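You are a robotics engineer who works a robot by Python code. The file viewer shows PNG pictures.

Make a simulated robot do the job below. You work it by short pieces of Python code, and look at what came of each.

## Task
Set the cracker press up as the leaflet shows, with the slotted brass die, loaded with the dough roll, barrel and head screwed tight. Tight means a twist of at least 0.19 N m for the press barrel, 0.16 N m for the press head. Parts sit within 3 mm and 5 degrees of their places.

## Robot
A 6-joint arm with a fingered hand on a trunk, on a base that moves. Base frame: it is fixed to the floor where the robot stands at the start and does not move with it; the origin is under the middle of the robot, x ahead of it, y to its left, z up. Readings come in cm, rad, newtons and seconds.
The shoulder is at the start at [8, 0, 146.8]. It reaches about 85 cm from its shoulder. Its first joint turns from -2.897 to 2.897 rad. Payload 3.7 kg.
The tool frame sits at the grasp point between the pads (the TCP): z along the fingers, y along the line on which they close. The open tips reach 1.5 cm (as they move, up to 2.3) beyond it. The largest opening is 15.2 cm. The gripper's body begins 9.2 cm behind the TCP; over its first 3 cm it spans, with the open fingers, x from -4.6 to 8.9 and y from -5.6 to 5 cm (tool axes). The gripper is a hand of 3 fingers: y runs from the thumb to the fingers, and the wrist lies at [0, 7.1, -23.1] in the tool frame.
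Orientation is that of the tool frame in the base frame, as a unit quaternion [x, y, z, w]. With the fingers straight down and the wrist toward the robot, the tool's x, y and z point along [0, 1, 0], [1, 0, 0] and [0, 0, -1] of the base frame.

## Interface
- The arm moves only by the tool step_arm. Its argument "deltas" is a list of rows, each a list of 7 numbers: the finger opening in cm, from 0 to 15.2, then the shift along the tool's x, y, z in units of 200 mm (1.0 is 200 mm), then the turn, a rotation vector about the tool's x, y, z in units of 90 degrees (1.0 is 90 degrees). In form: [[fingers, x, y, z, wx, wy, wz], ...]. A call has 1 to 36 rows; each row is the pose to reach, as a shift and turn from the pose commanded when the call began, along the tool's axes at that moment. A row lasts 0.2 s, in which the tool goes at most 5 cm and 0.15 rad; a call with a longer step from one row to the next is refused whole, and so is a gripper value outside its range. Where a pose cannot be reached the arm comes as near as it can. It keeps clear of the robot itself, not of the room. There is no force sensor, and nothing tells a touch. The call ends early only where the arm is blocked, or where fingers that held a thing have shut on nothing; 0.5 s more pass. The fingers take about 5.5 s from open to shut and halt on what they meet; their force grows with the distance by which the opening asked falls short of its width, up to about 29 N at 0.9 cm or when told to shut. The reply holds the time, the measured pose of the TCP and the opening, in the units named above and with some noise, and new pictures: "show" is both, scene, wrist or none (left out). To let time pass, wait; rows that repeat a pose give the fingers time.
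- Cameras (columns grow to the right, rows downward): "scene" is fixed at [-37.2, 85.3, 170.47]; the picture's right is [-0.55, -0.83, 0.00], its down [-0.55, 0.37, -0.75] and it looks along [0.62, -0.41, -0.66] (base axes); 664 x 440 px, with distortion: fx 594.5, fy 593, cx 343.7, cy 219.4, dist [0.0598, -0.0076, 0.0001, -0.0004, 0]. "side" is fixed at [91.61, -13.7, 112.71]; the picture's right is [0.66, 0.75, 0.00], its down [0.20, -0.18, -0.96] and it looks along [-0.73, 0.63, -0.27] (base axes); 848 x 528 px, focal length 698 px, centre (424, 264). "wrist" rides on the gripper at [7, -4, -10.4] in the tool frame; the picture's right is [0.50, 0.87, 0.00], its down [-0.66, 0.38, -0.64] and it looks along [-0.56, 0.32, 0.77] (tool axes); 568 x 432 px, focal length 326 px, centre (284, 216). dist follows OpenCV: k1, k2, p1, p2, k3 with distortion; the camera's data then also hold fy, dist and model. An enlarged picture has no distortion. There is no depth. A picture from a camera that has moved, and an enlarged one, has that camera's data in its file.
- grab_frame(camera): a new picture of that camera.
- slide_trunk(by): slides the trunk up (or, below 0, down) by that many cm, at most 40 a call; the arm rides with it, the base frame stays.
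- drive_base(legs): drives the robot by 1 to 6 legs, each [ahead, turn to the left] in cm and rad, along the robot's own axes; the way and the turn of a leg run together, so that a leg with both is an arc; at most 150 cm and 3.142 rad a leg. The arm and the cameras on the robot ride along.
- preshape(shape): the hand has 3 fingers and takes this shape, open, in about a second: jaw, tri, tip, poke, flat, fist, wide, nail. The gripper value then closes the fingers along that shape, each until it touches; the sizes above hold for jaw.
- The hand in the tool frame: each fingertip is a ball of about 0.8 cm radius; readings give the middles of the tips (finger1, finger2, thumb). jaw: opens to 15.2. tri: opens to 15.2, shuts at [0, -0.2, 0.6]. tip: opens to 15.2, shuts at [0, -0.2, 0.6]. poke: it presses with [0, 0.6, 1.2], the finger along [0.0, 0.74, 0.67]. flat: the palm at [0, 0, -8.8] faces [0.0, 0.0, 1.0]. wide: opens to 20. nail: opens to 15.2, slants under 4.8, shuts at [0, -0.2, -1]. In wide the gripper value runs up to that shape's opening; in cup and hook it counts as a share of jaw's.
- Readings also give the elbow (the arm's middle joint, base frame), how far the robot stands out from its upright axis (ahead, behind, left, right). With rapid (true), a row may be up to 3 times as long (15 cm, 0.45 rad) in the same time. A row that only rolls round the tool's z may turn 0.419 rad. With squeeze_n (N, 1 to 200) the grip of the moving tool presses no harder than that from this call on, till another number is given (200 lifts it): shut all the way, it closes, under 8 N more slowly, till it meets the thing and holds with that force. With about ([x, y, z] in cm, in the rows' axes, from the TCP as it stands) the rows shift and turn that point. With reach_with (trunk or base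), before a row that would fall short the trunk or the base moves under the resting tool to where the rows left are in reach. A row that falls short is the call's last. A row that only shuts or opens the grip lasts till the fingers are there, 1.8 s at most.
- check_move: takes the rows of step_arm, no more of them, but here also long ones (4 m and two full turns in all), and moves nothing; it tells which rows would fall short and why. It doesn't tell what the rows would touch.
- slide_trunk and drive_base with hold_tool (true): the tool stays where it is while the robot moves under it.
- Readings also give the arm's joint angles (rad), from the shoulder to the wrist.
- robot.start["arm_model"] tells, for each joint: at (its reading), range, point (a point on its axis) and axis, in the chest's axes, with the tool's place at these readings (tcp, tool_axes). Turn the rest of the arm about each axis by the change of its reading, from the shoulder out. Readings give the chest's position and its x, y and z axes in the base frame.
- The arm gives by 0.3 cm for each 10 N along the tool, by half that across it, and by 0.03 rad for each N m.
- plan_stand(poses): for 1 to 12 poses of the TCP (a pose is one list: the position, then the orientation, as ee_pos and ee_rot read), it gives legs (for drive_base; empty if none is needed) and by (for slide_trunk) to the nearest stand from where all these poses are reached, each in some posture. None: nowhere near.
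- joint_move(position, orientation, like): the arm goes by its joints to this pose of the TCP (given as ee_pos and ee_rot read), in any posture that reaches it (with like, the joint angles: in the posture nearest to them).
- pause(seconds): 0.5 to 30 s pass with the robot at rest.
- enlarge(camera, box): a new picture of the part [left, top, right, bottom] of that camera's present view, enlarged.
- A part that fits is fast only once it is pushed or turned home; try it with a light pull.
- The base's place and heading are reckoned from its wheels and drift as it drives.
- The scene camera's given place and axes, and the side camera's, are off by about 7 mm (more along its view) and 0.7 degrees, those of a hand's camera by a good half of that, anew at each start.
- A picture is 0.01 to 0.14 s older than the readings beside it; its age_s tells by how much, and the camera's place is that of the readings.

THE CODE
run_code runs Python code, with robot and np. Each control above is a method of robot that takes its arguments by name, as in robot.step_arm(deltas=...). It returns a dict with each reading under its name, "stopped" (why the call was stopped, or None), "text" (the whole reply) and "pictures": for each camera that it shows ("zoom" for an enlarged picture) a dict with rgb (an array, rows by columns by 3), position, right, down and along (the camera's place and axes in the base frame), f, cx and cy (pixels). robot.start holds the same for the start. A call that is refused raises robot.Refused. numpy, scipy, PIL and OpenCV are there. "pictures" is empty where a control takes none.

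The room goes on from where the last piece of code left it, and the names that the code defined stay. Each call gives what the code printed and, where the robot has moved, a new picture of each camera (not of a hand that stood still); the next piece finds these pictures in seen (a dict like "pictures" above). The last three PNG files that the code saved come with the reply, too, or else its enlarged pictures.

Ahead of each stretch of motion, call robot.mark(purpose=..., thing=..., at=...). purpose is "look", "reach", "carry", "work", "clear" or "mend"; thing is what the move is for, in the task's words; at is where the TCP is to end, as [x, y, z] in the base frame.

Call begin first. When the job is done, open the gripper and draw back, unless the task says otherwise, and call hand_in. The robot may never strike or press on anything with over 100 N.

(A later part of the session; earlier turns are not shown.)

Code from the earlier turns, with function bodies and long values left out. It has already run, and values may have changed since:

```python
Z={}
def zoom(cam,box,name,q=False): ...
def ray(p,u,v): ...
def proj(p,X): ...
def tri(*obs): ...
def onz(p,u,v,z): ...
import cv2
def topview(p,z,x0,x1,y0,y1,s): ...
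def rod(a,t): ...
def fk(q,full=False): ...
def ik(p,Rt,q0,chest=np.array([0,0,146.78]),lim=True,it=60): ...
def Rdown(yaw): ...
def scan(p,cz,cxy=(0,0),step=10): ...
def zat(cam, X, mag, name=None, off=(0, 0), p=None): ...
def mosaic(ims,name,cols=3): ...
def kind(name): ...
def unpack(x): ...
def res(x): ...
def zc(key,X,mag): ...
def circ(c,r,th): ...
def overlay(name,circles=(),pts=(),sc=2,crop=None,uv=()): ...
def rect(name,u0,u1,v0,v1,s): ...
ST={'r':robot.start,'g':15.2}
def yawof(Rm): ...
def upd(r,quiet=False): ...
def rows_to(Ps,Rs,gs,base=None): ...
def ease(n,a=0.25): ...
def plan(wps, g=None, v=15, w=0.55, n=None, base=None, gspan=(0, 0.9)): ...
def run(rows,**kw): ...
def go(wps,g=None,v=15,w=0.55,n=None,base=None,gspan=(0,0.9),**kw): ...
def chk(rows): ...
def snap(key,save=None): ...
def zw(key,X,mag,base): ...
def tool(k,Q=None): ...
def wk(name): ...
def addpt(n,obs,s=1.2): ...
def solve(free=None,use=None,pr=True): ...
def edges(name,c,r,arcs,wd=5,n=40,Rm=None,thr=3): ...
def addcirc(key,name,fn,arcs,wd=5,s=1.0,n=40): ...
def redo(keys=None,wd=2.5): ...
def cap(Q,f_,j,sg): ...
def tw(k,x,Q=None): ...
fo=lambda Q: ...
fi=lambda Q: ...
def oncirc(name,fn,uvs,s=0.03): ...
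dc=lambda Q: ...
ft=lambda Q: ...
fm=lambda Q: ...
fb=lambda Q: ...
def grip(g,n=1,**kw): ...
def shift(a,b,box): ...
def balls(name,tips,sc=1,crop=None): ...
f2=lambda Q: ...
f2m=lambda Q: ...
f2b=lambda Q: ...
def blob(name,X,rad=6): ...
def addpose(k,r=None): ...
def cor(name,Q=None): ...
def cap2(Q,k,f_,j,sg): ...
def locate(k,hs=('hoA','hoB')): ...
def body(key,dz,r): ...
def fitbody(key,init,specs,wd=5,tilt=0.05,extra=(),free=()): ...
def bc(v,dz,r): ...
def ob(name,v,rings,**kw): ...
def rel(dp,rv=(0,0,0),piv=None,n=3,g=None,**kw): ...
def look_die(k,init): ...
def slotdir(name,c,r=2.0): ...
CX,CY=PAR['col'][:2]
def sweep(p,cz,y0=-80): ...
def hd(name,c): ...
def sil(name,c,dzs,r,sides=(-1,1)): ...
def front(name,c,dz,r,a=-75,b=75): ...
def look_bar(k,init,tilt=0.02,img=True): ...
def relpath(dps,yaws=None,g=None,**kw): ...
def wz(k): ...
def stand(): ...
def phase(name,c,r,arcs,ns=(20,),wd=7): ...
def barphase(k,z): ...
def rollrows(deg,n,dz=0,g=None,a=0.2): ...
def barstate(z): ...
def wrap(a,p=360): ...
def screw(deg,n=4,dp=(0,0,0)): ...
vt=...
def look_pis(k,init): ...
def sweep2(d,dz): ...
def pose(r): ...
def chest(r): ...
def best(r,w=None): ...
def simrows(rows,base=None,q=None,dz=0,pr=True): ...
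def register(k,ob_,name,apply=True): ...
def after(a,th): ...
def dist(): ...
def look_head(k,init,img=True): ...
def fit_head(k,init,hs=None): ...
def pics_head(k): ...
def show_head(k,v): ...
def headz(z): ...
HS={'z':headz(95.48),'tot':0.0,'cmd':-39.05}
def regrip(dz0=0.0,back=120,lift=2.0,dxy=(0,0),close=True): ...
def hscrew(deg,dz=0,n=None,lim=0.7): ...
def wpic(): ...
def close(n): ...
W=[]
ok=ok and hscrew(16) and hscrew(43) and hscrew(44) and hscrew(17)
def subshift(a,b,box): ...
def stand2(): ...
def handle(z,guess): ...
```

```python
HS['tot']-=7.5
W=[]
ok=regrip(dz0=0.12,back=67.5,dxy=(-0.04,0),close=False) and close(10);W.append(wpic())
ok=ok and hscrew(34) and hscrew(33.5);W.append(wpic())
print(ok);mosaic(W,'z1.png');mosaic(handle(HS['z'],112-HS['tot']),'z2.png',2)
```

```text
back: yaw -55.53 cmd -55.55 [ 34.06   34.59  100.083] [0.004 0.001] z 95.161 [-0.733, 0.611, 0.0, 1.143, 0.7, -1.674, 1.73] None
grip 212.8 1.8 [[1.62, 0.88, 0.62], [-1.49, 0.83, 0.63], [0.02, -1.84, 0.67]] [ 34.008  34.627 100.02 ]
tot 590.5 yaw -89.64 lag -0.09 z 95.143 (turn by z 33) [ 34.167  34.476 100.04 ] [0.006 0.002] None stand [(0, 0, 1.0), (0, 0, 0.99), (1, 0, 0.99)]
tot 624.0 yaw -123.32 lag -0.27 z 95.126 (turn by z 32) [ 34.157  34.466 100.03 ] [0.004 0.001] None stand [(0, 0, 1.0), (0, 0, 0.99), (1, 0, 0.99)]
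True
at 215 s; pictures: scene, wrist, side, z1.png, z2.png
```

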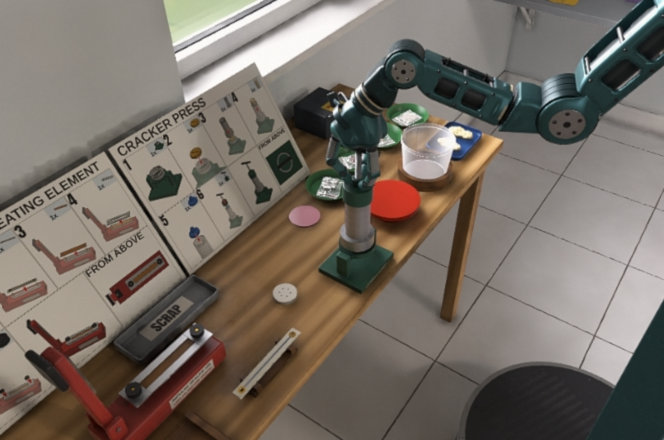

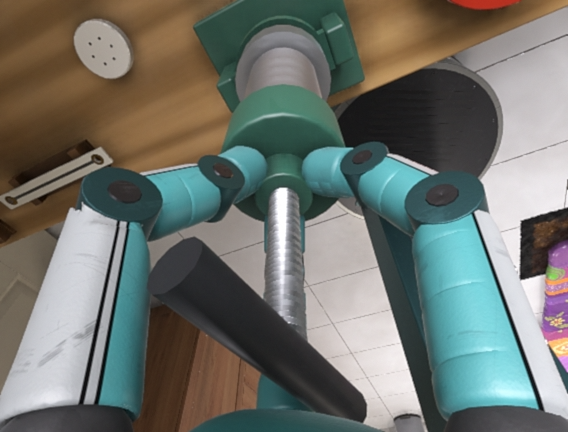

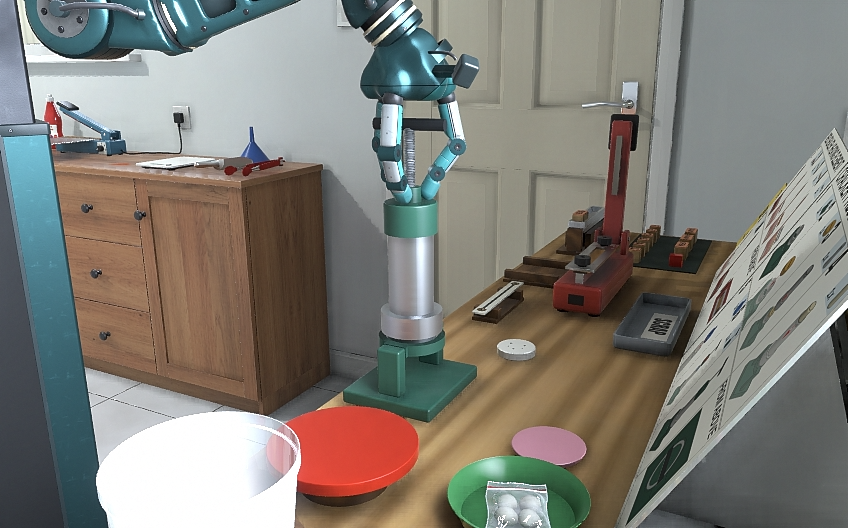

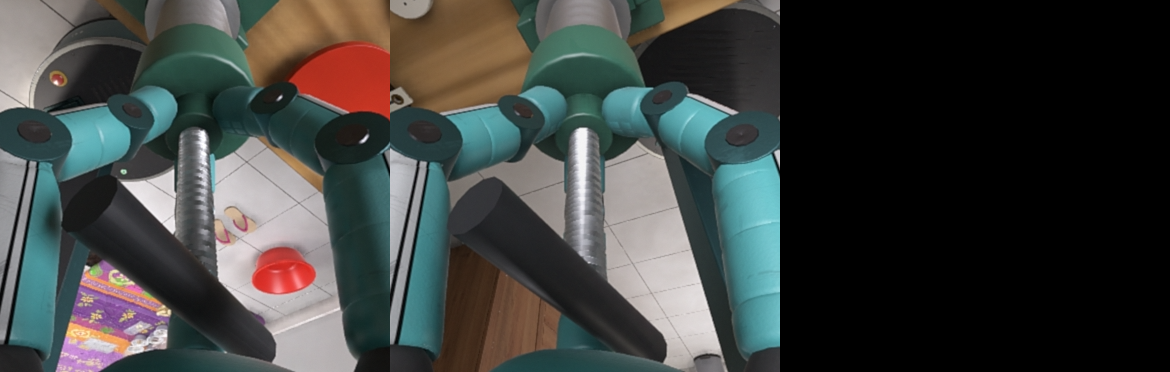

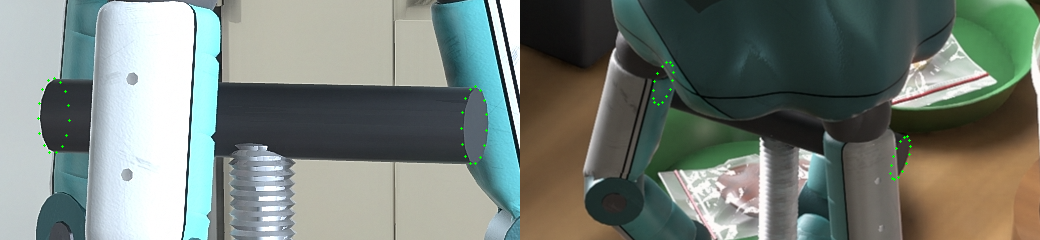

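```python
W=[]
ok=regrip(dz0=0.08,back=120,dxy=(-0.03,0),close=False) and close(17);W.append(wpic())
ok=ok and hscrew(14) and hscrew(38) and hscrew(39);W.append(wpic())
if ok:
    for d in (7,3,3):
        if not hscrew(d,lim=0.75):break
W.append(wpic())
mosaic(W,'z1.png');mosaic(handle(HS['z'],112),'z2.png',2)
```

```text
back: yaw -3.09 cmd -3.05 [ 34.088  34.491 100.072] [ 0.006 -0.   ] z 95.126 [-0.777, 0.901, 0.0, 0.565, 0.496, -1.965, 0.829] None
grip 222.4 1.84 [[1.55, 0.9, 0.63], [-1.38, 0.8, 0.67], [0.03, -1.68, 0.53]] [ 34.167  34.476 100.02 ]
tot 638.0 yaw -17.32 lag -0.27 z 95.120 (turn by z 12) [ 34.027  34.487 100.05 ] [-0.002 -0.004] None stand [(0, 0, 1.0), (0, 0, 0.99), (1, 0, 0.99)]
tot 676.0 yaw -55.16 lag -0.11 z 95.098 (turn by z 39) [ 33.898  34.538 100.13 ] [-0.002 -0.001] None stand [(0, 0, 1.0), (0, 0, 0.99), (1, 0, 0.99)]
tot 715.0 yaw -93.77 lag 0.28 z 95.078 (turn by z 37) [ 34.029  34.797 100.   ] [-0.002  0.   ] None stand [(0, 0, 1.0), (0, 0, 0.99), (1, 0, 1.0)]
tot 722.0 yaw -100.77 lag 0.28 z 95.074 (turn by z 6) [34.029 34.817 99.99 ] [-0.006  0.001] None stand [(0, 0, 1.0), (0, 0, 0.99), (1, 0, 1.0)]
tot 725.0 yaw -103.66 lag 0.39 z 95.073 (turn by z 3) [34.039 34.807 99.99 ] [-0.002  0.   ] None stand [(0, 0, 1.0), (0, 0, 0.99), (1, 0, 1.0)]
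tot 728.0 yaw -106.32 lag 0.73 z 95.072 (turn by z 1) [ 34.069  34.817 100.   ] [-0.006  0.001] None stand [(0, 0, 1.0), (0, 0, 0.99), (1, 0, 1.0)]
at 228 s; pictures: scene, wrist, side, z1.png, z2.png
```

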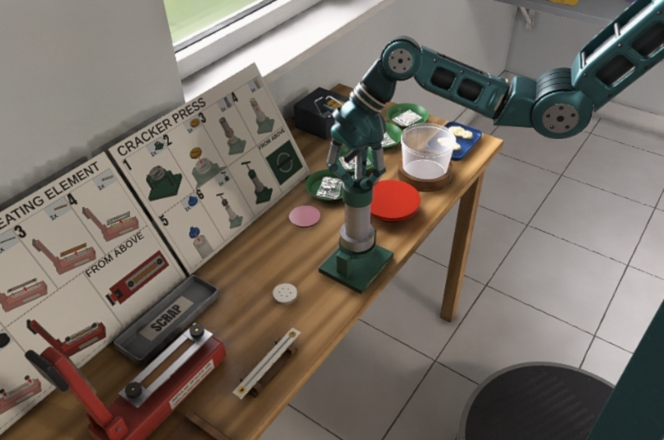

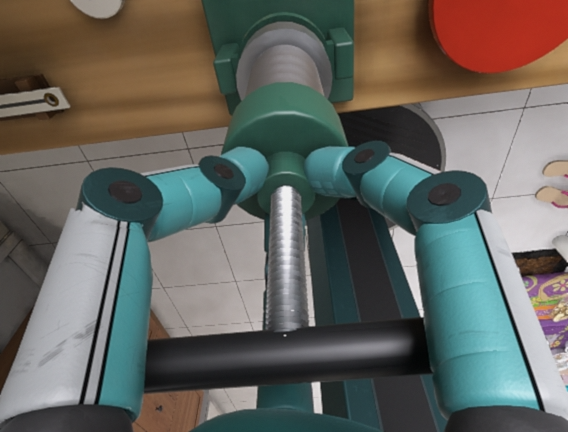

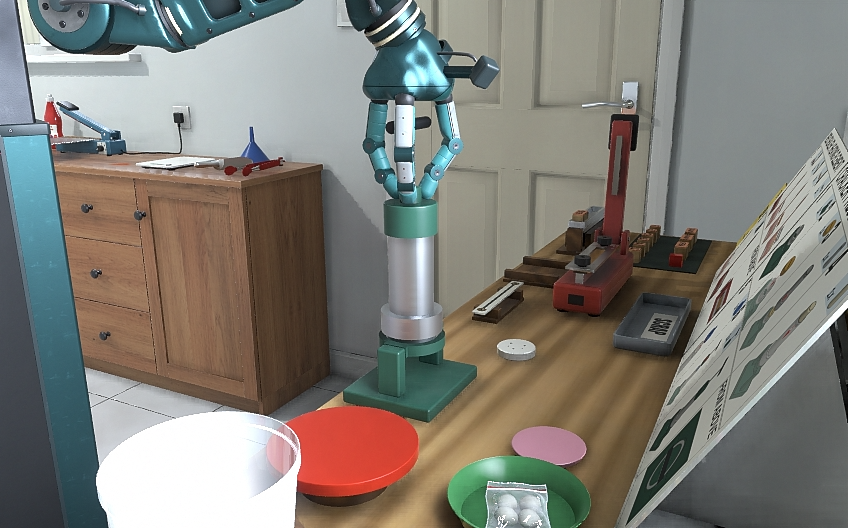

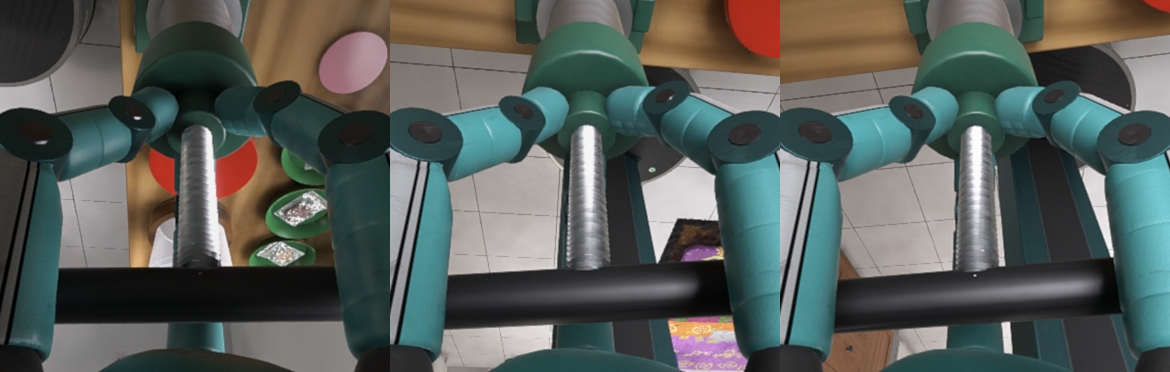

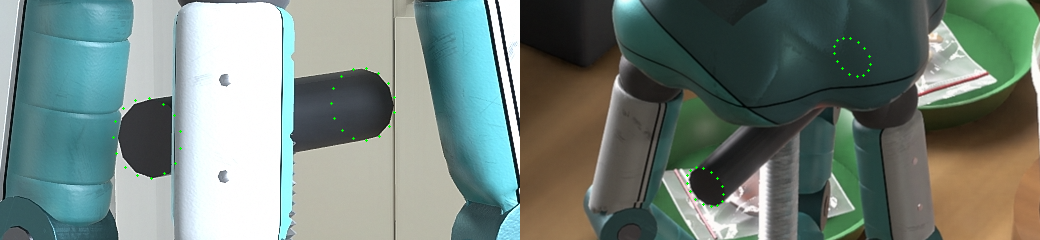

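```python
Z['sd_hn0']=Z['sd_hn'];c=np.array([vt[0],vt[1],HS['z']+11.59]);u0,v0=proj(cor('sd_hn0'),c);zz=HS['z']
box=(int(u0+95),int(v0-60),int(u0+145),int(v0+30))
for d in (3,2.5):
    ok=hscrew(d,lim=1.05);ims=handle(zz,112);print('handle end moved px',subshift('sd_hn0','sd_hn',box))
    if not ok:break
mosaic(ims,'z1.png',2);stand2()
```

```text
tot 731.0 yaw -109.33 lag 0.72 z 95.072 (turn by z -0) [34.098 34.617 99.93 ] [-0.002  0.   ] None stand [(0, 0, 1.0), (0, 0, 0.99), (1, 0, 1.0)]
handle end moved px [1.251 0.084 0.757]
tot 733.5 yaw -111.89 lag 0.66 z 95.074 (turn by z -2) [34.148 34.596 99.93 ] [-0.007 -0.003] None stand [(0, 0, 1.0), (0, 0, 0.99), (1, 0, 0.99)]
handle end moved px [1.067 0.13  0.81 ]
[array([ 0.14 , -0.04 ,  0.982]), array([-0.149,  0.169,  0.939]), array([0.542, 0.219, 0.927]), array([0.14 , 0.042, 0.985])]
at 229 s; pictures: scene, wrist, side, z1.png
```

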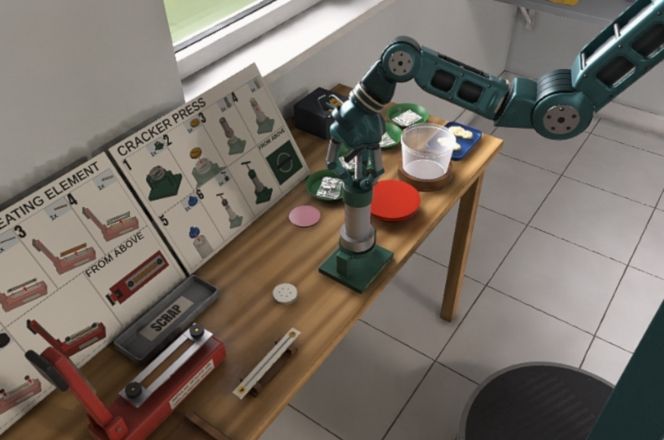

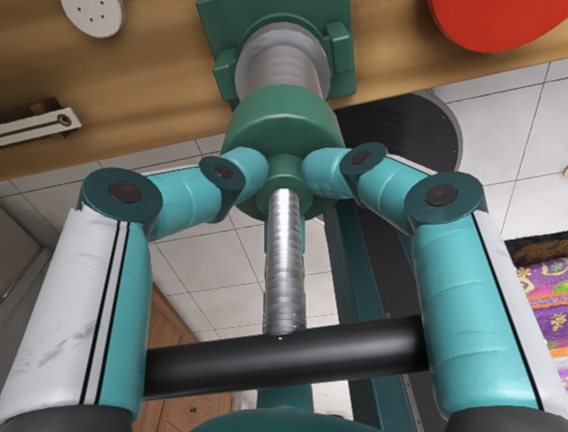

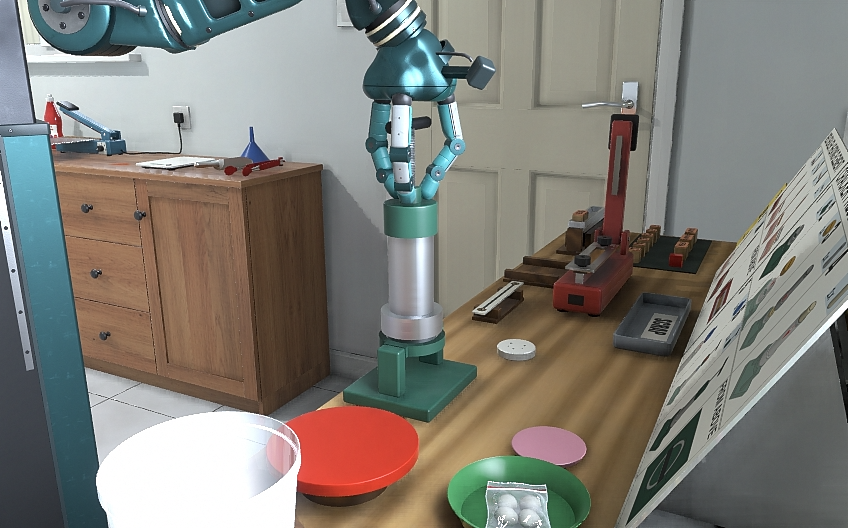

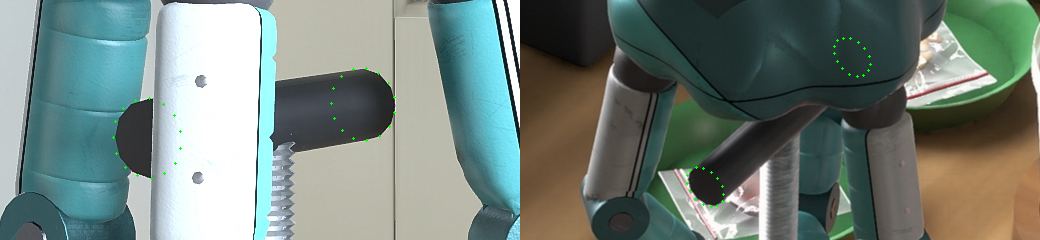

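```python
robot.mark(purpose='clear',thing='press head',at=[25,24,112])
y0=yawof(pose(ST['r'])[1]);grip(4.6);print('spring',yawof(pose(ST['r'])[1])-y0)
B=best(ST['r'])
rows=plan([([CX,CY,102.2],-98.5),([CX,CY,109.6],-98),([32,32,111.8],-101),([25,24,112],-108)],g=8.0,v=8,base=B,gspan=(0,0.28));simrows(rows,base=B)
print(np.array(rows)[:12]*[1,20,20,20,90,90,90])
r=chk(rows)
if 'short' not in r['text'].split('\n')[0]: run(rows)
```

```text
t 230.6 P [ 33.978  34.517 100.09 ] yaw -112.6 tilt [ 0.002 -0.002] w 4.92 cz 147.78 stop None 
  q [-0.815, 0.428, 0.0, 1.468, 0.29, -1.258, 2.707] tips [[2.93, 1.8, 0.61], [-2.72, 1.66, 0.64], [-0.04, -3.14, 0.6]]
spring -0.6978400274278869
n 20 maxerr 0.00 at 19 margins [2.051 1.404 0.286 2.419 0.108 0.206] maxdq 0.10 qend [-0.738  0.252  0.     2.28   0.39  -1.9    2.796]
[[  5.207   0.01    0.007  -0.083   0.     -0.001  -1.165]
 [  5.814   0.038   0.028  -0.36    0.001  -0.002  -4.588]
 [  6.421   0.08    0.058  -0.885   0.003  -0.005  -9.515]
 [  7.029   0.113   0.082  -1.688   0.005  -0.008 -13.573]
 [  7.636   0.118   0.086  -2.819   0.008  -0.011 -14.233]
 [  8.      0.12    0.087  -4.445   0.01   -0.015 -14.401]
 [  8.      0.122   0.088  -6.296   0.013  -0.018 -14.516]
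 [  8.      0.124   0.089  -8.071   0.016  -0.022 -14.581]
 [  8.      0.126   0.09   -9.47    0.018  -0.025 -14.601]
 [  8.     -0.116   0.872 -10.635   0.02   -0.029 -13.798]
 [  8.     -0.613   2.46  -11.515   0.022  -0.032 -12.241]
 [  8.     -1.069   3.882 -11.699   0.024  -0.036 -11.008]]
20 every row is in reach
fingertips at the last pose, as now bent (base frame): [[27.6, 21.2, 111.3], [22.2, 23.0, 111.3], [26.2, 26.6, 111.3]]
t 235.0 P [ 24.986  23.909 111.94 ] yaw -107.8 tilt [ 0.002 -0.   ] w 7.96 cz 147.78 stop None 
  q [-0.738, 0.25, 0.0, 2.279, 0.389, -1.894, 2.791] tips [[4.04, 2.37, 0.64], [-4.24, 2.4, 0.63], [0.01, -4.74, 0.58]]
at 235 s; pictures: scene, wrist, side
```

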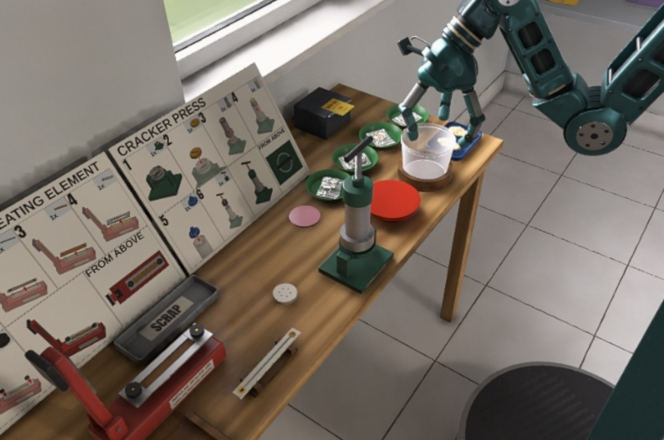

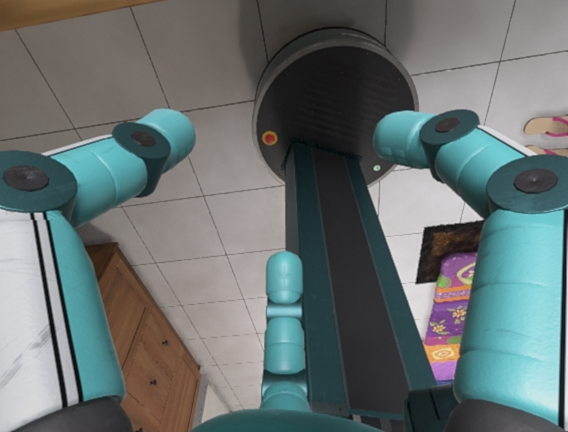

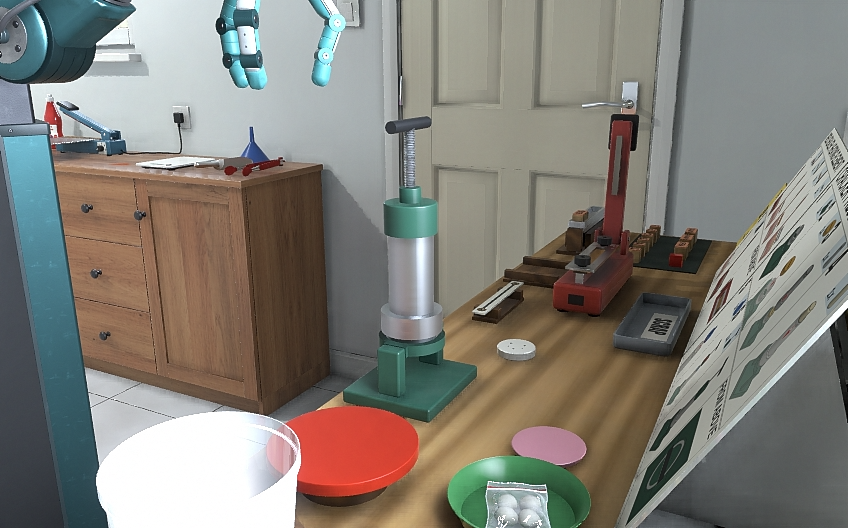

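```python
print('barrel',barstate(83.8),'head',headz(95.073));stand2()
mosaic(handle(95.073,112),'z1.png',2)
Z['sc_end']=zoom('scene',[0,0,664,440],None)
a=np.asarray(Z['sc_all']['rgb']).astype(float);b=np.asarray(Z['sc_end']['rgb']).astype(float)
zc('sd_end',[CX,CY,91.5],1.6)
mosaic([np.clip(np.abs(a-b)*3,0,255).astype(np.uint8),overlay('sd_end',sc=1)[:,200:650]],'z2.png',2)
```

```text
barrel (np.float64(83.79452165616911), 5.3) head 95.07176268130577
[array([ 0.144, -0.05 ,  0.981]), array([-0.173,  0.17 ,  0.944]), array([0.592, 0.251, 0.934]), array([0.116, 0.043, 0.987])]
at 235 s; pictures: z1.png, z2.png
```

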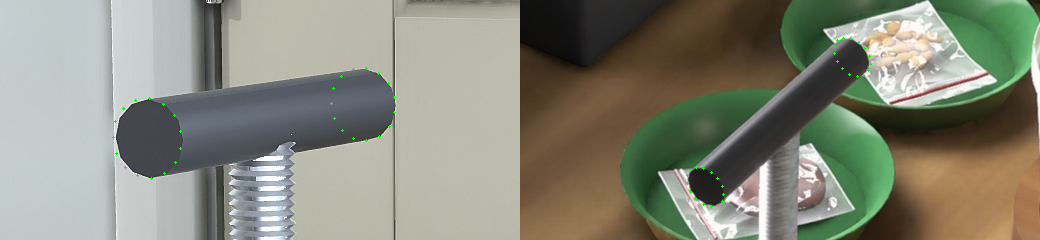

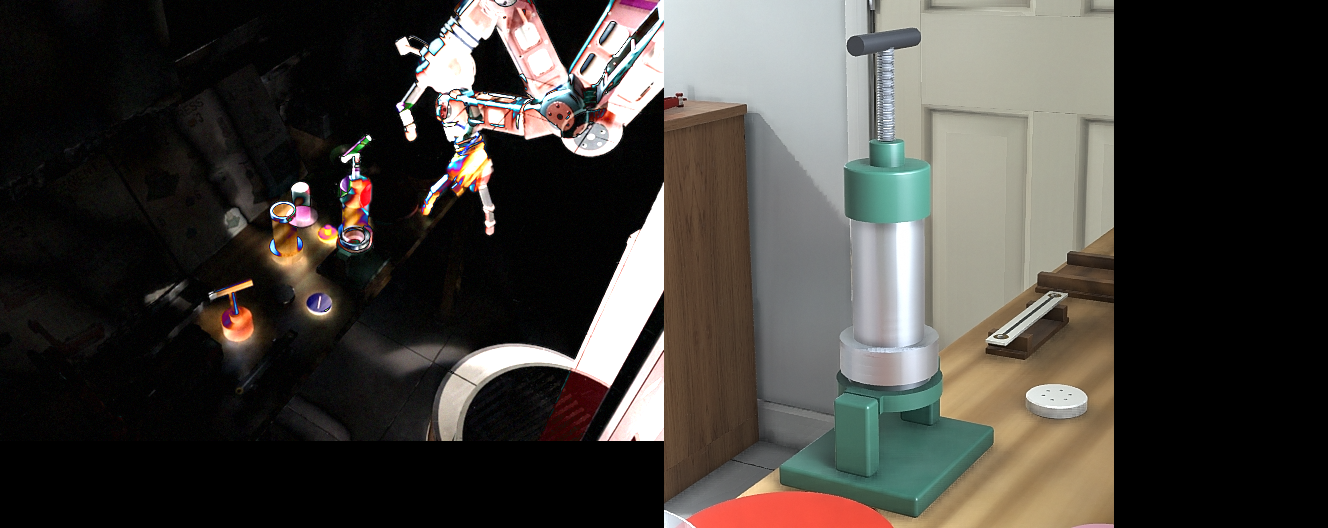

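Request:
hand_in()

```text
Handed in.
```

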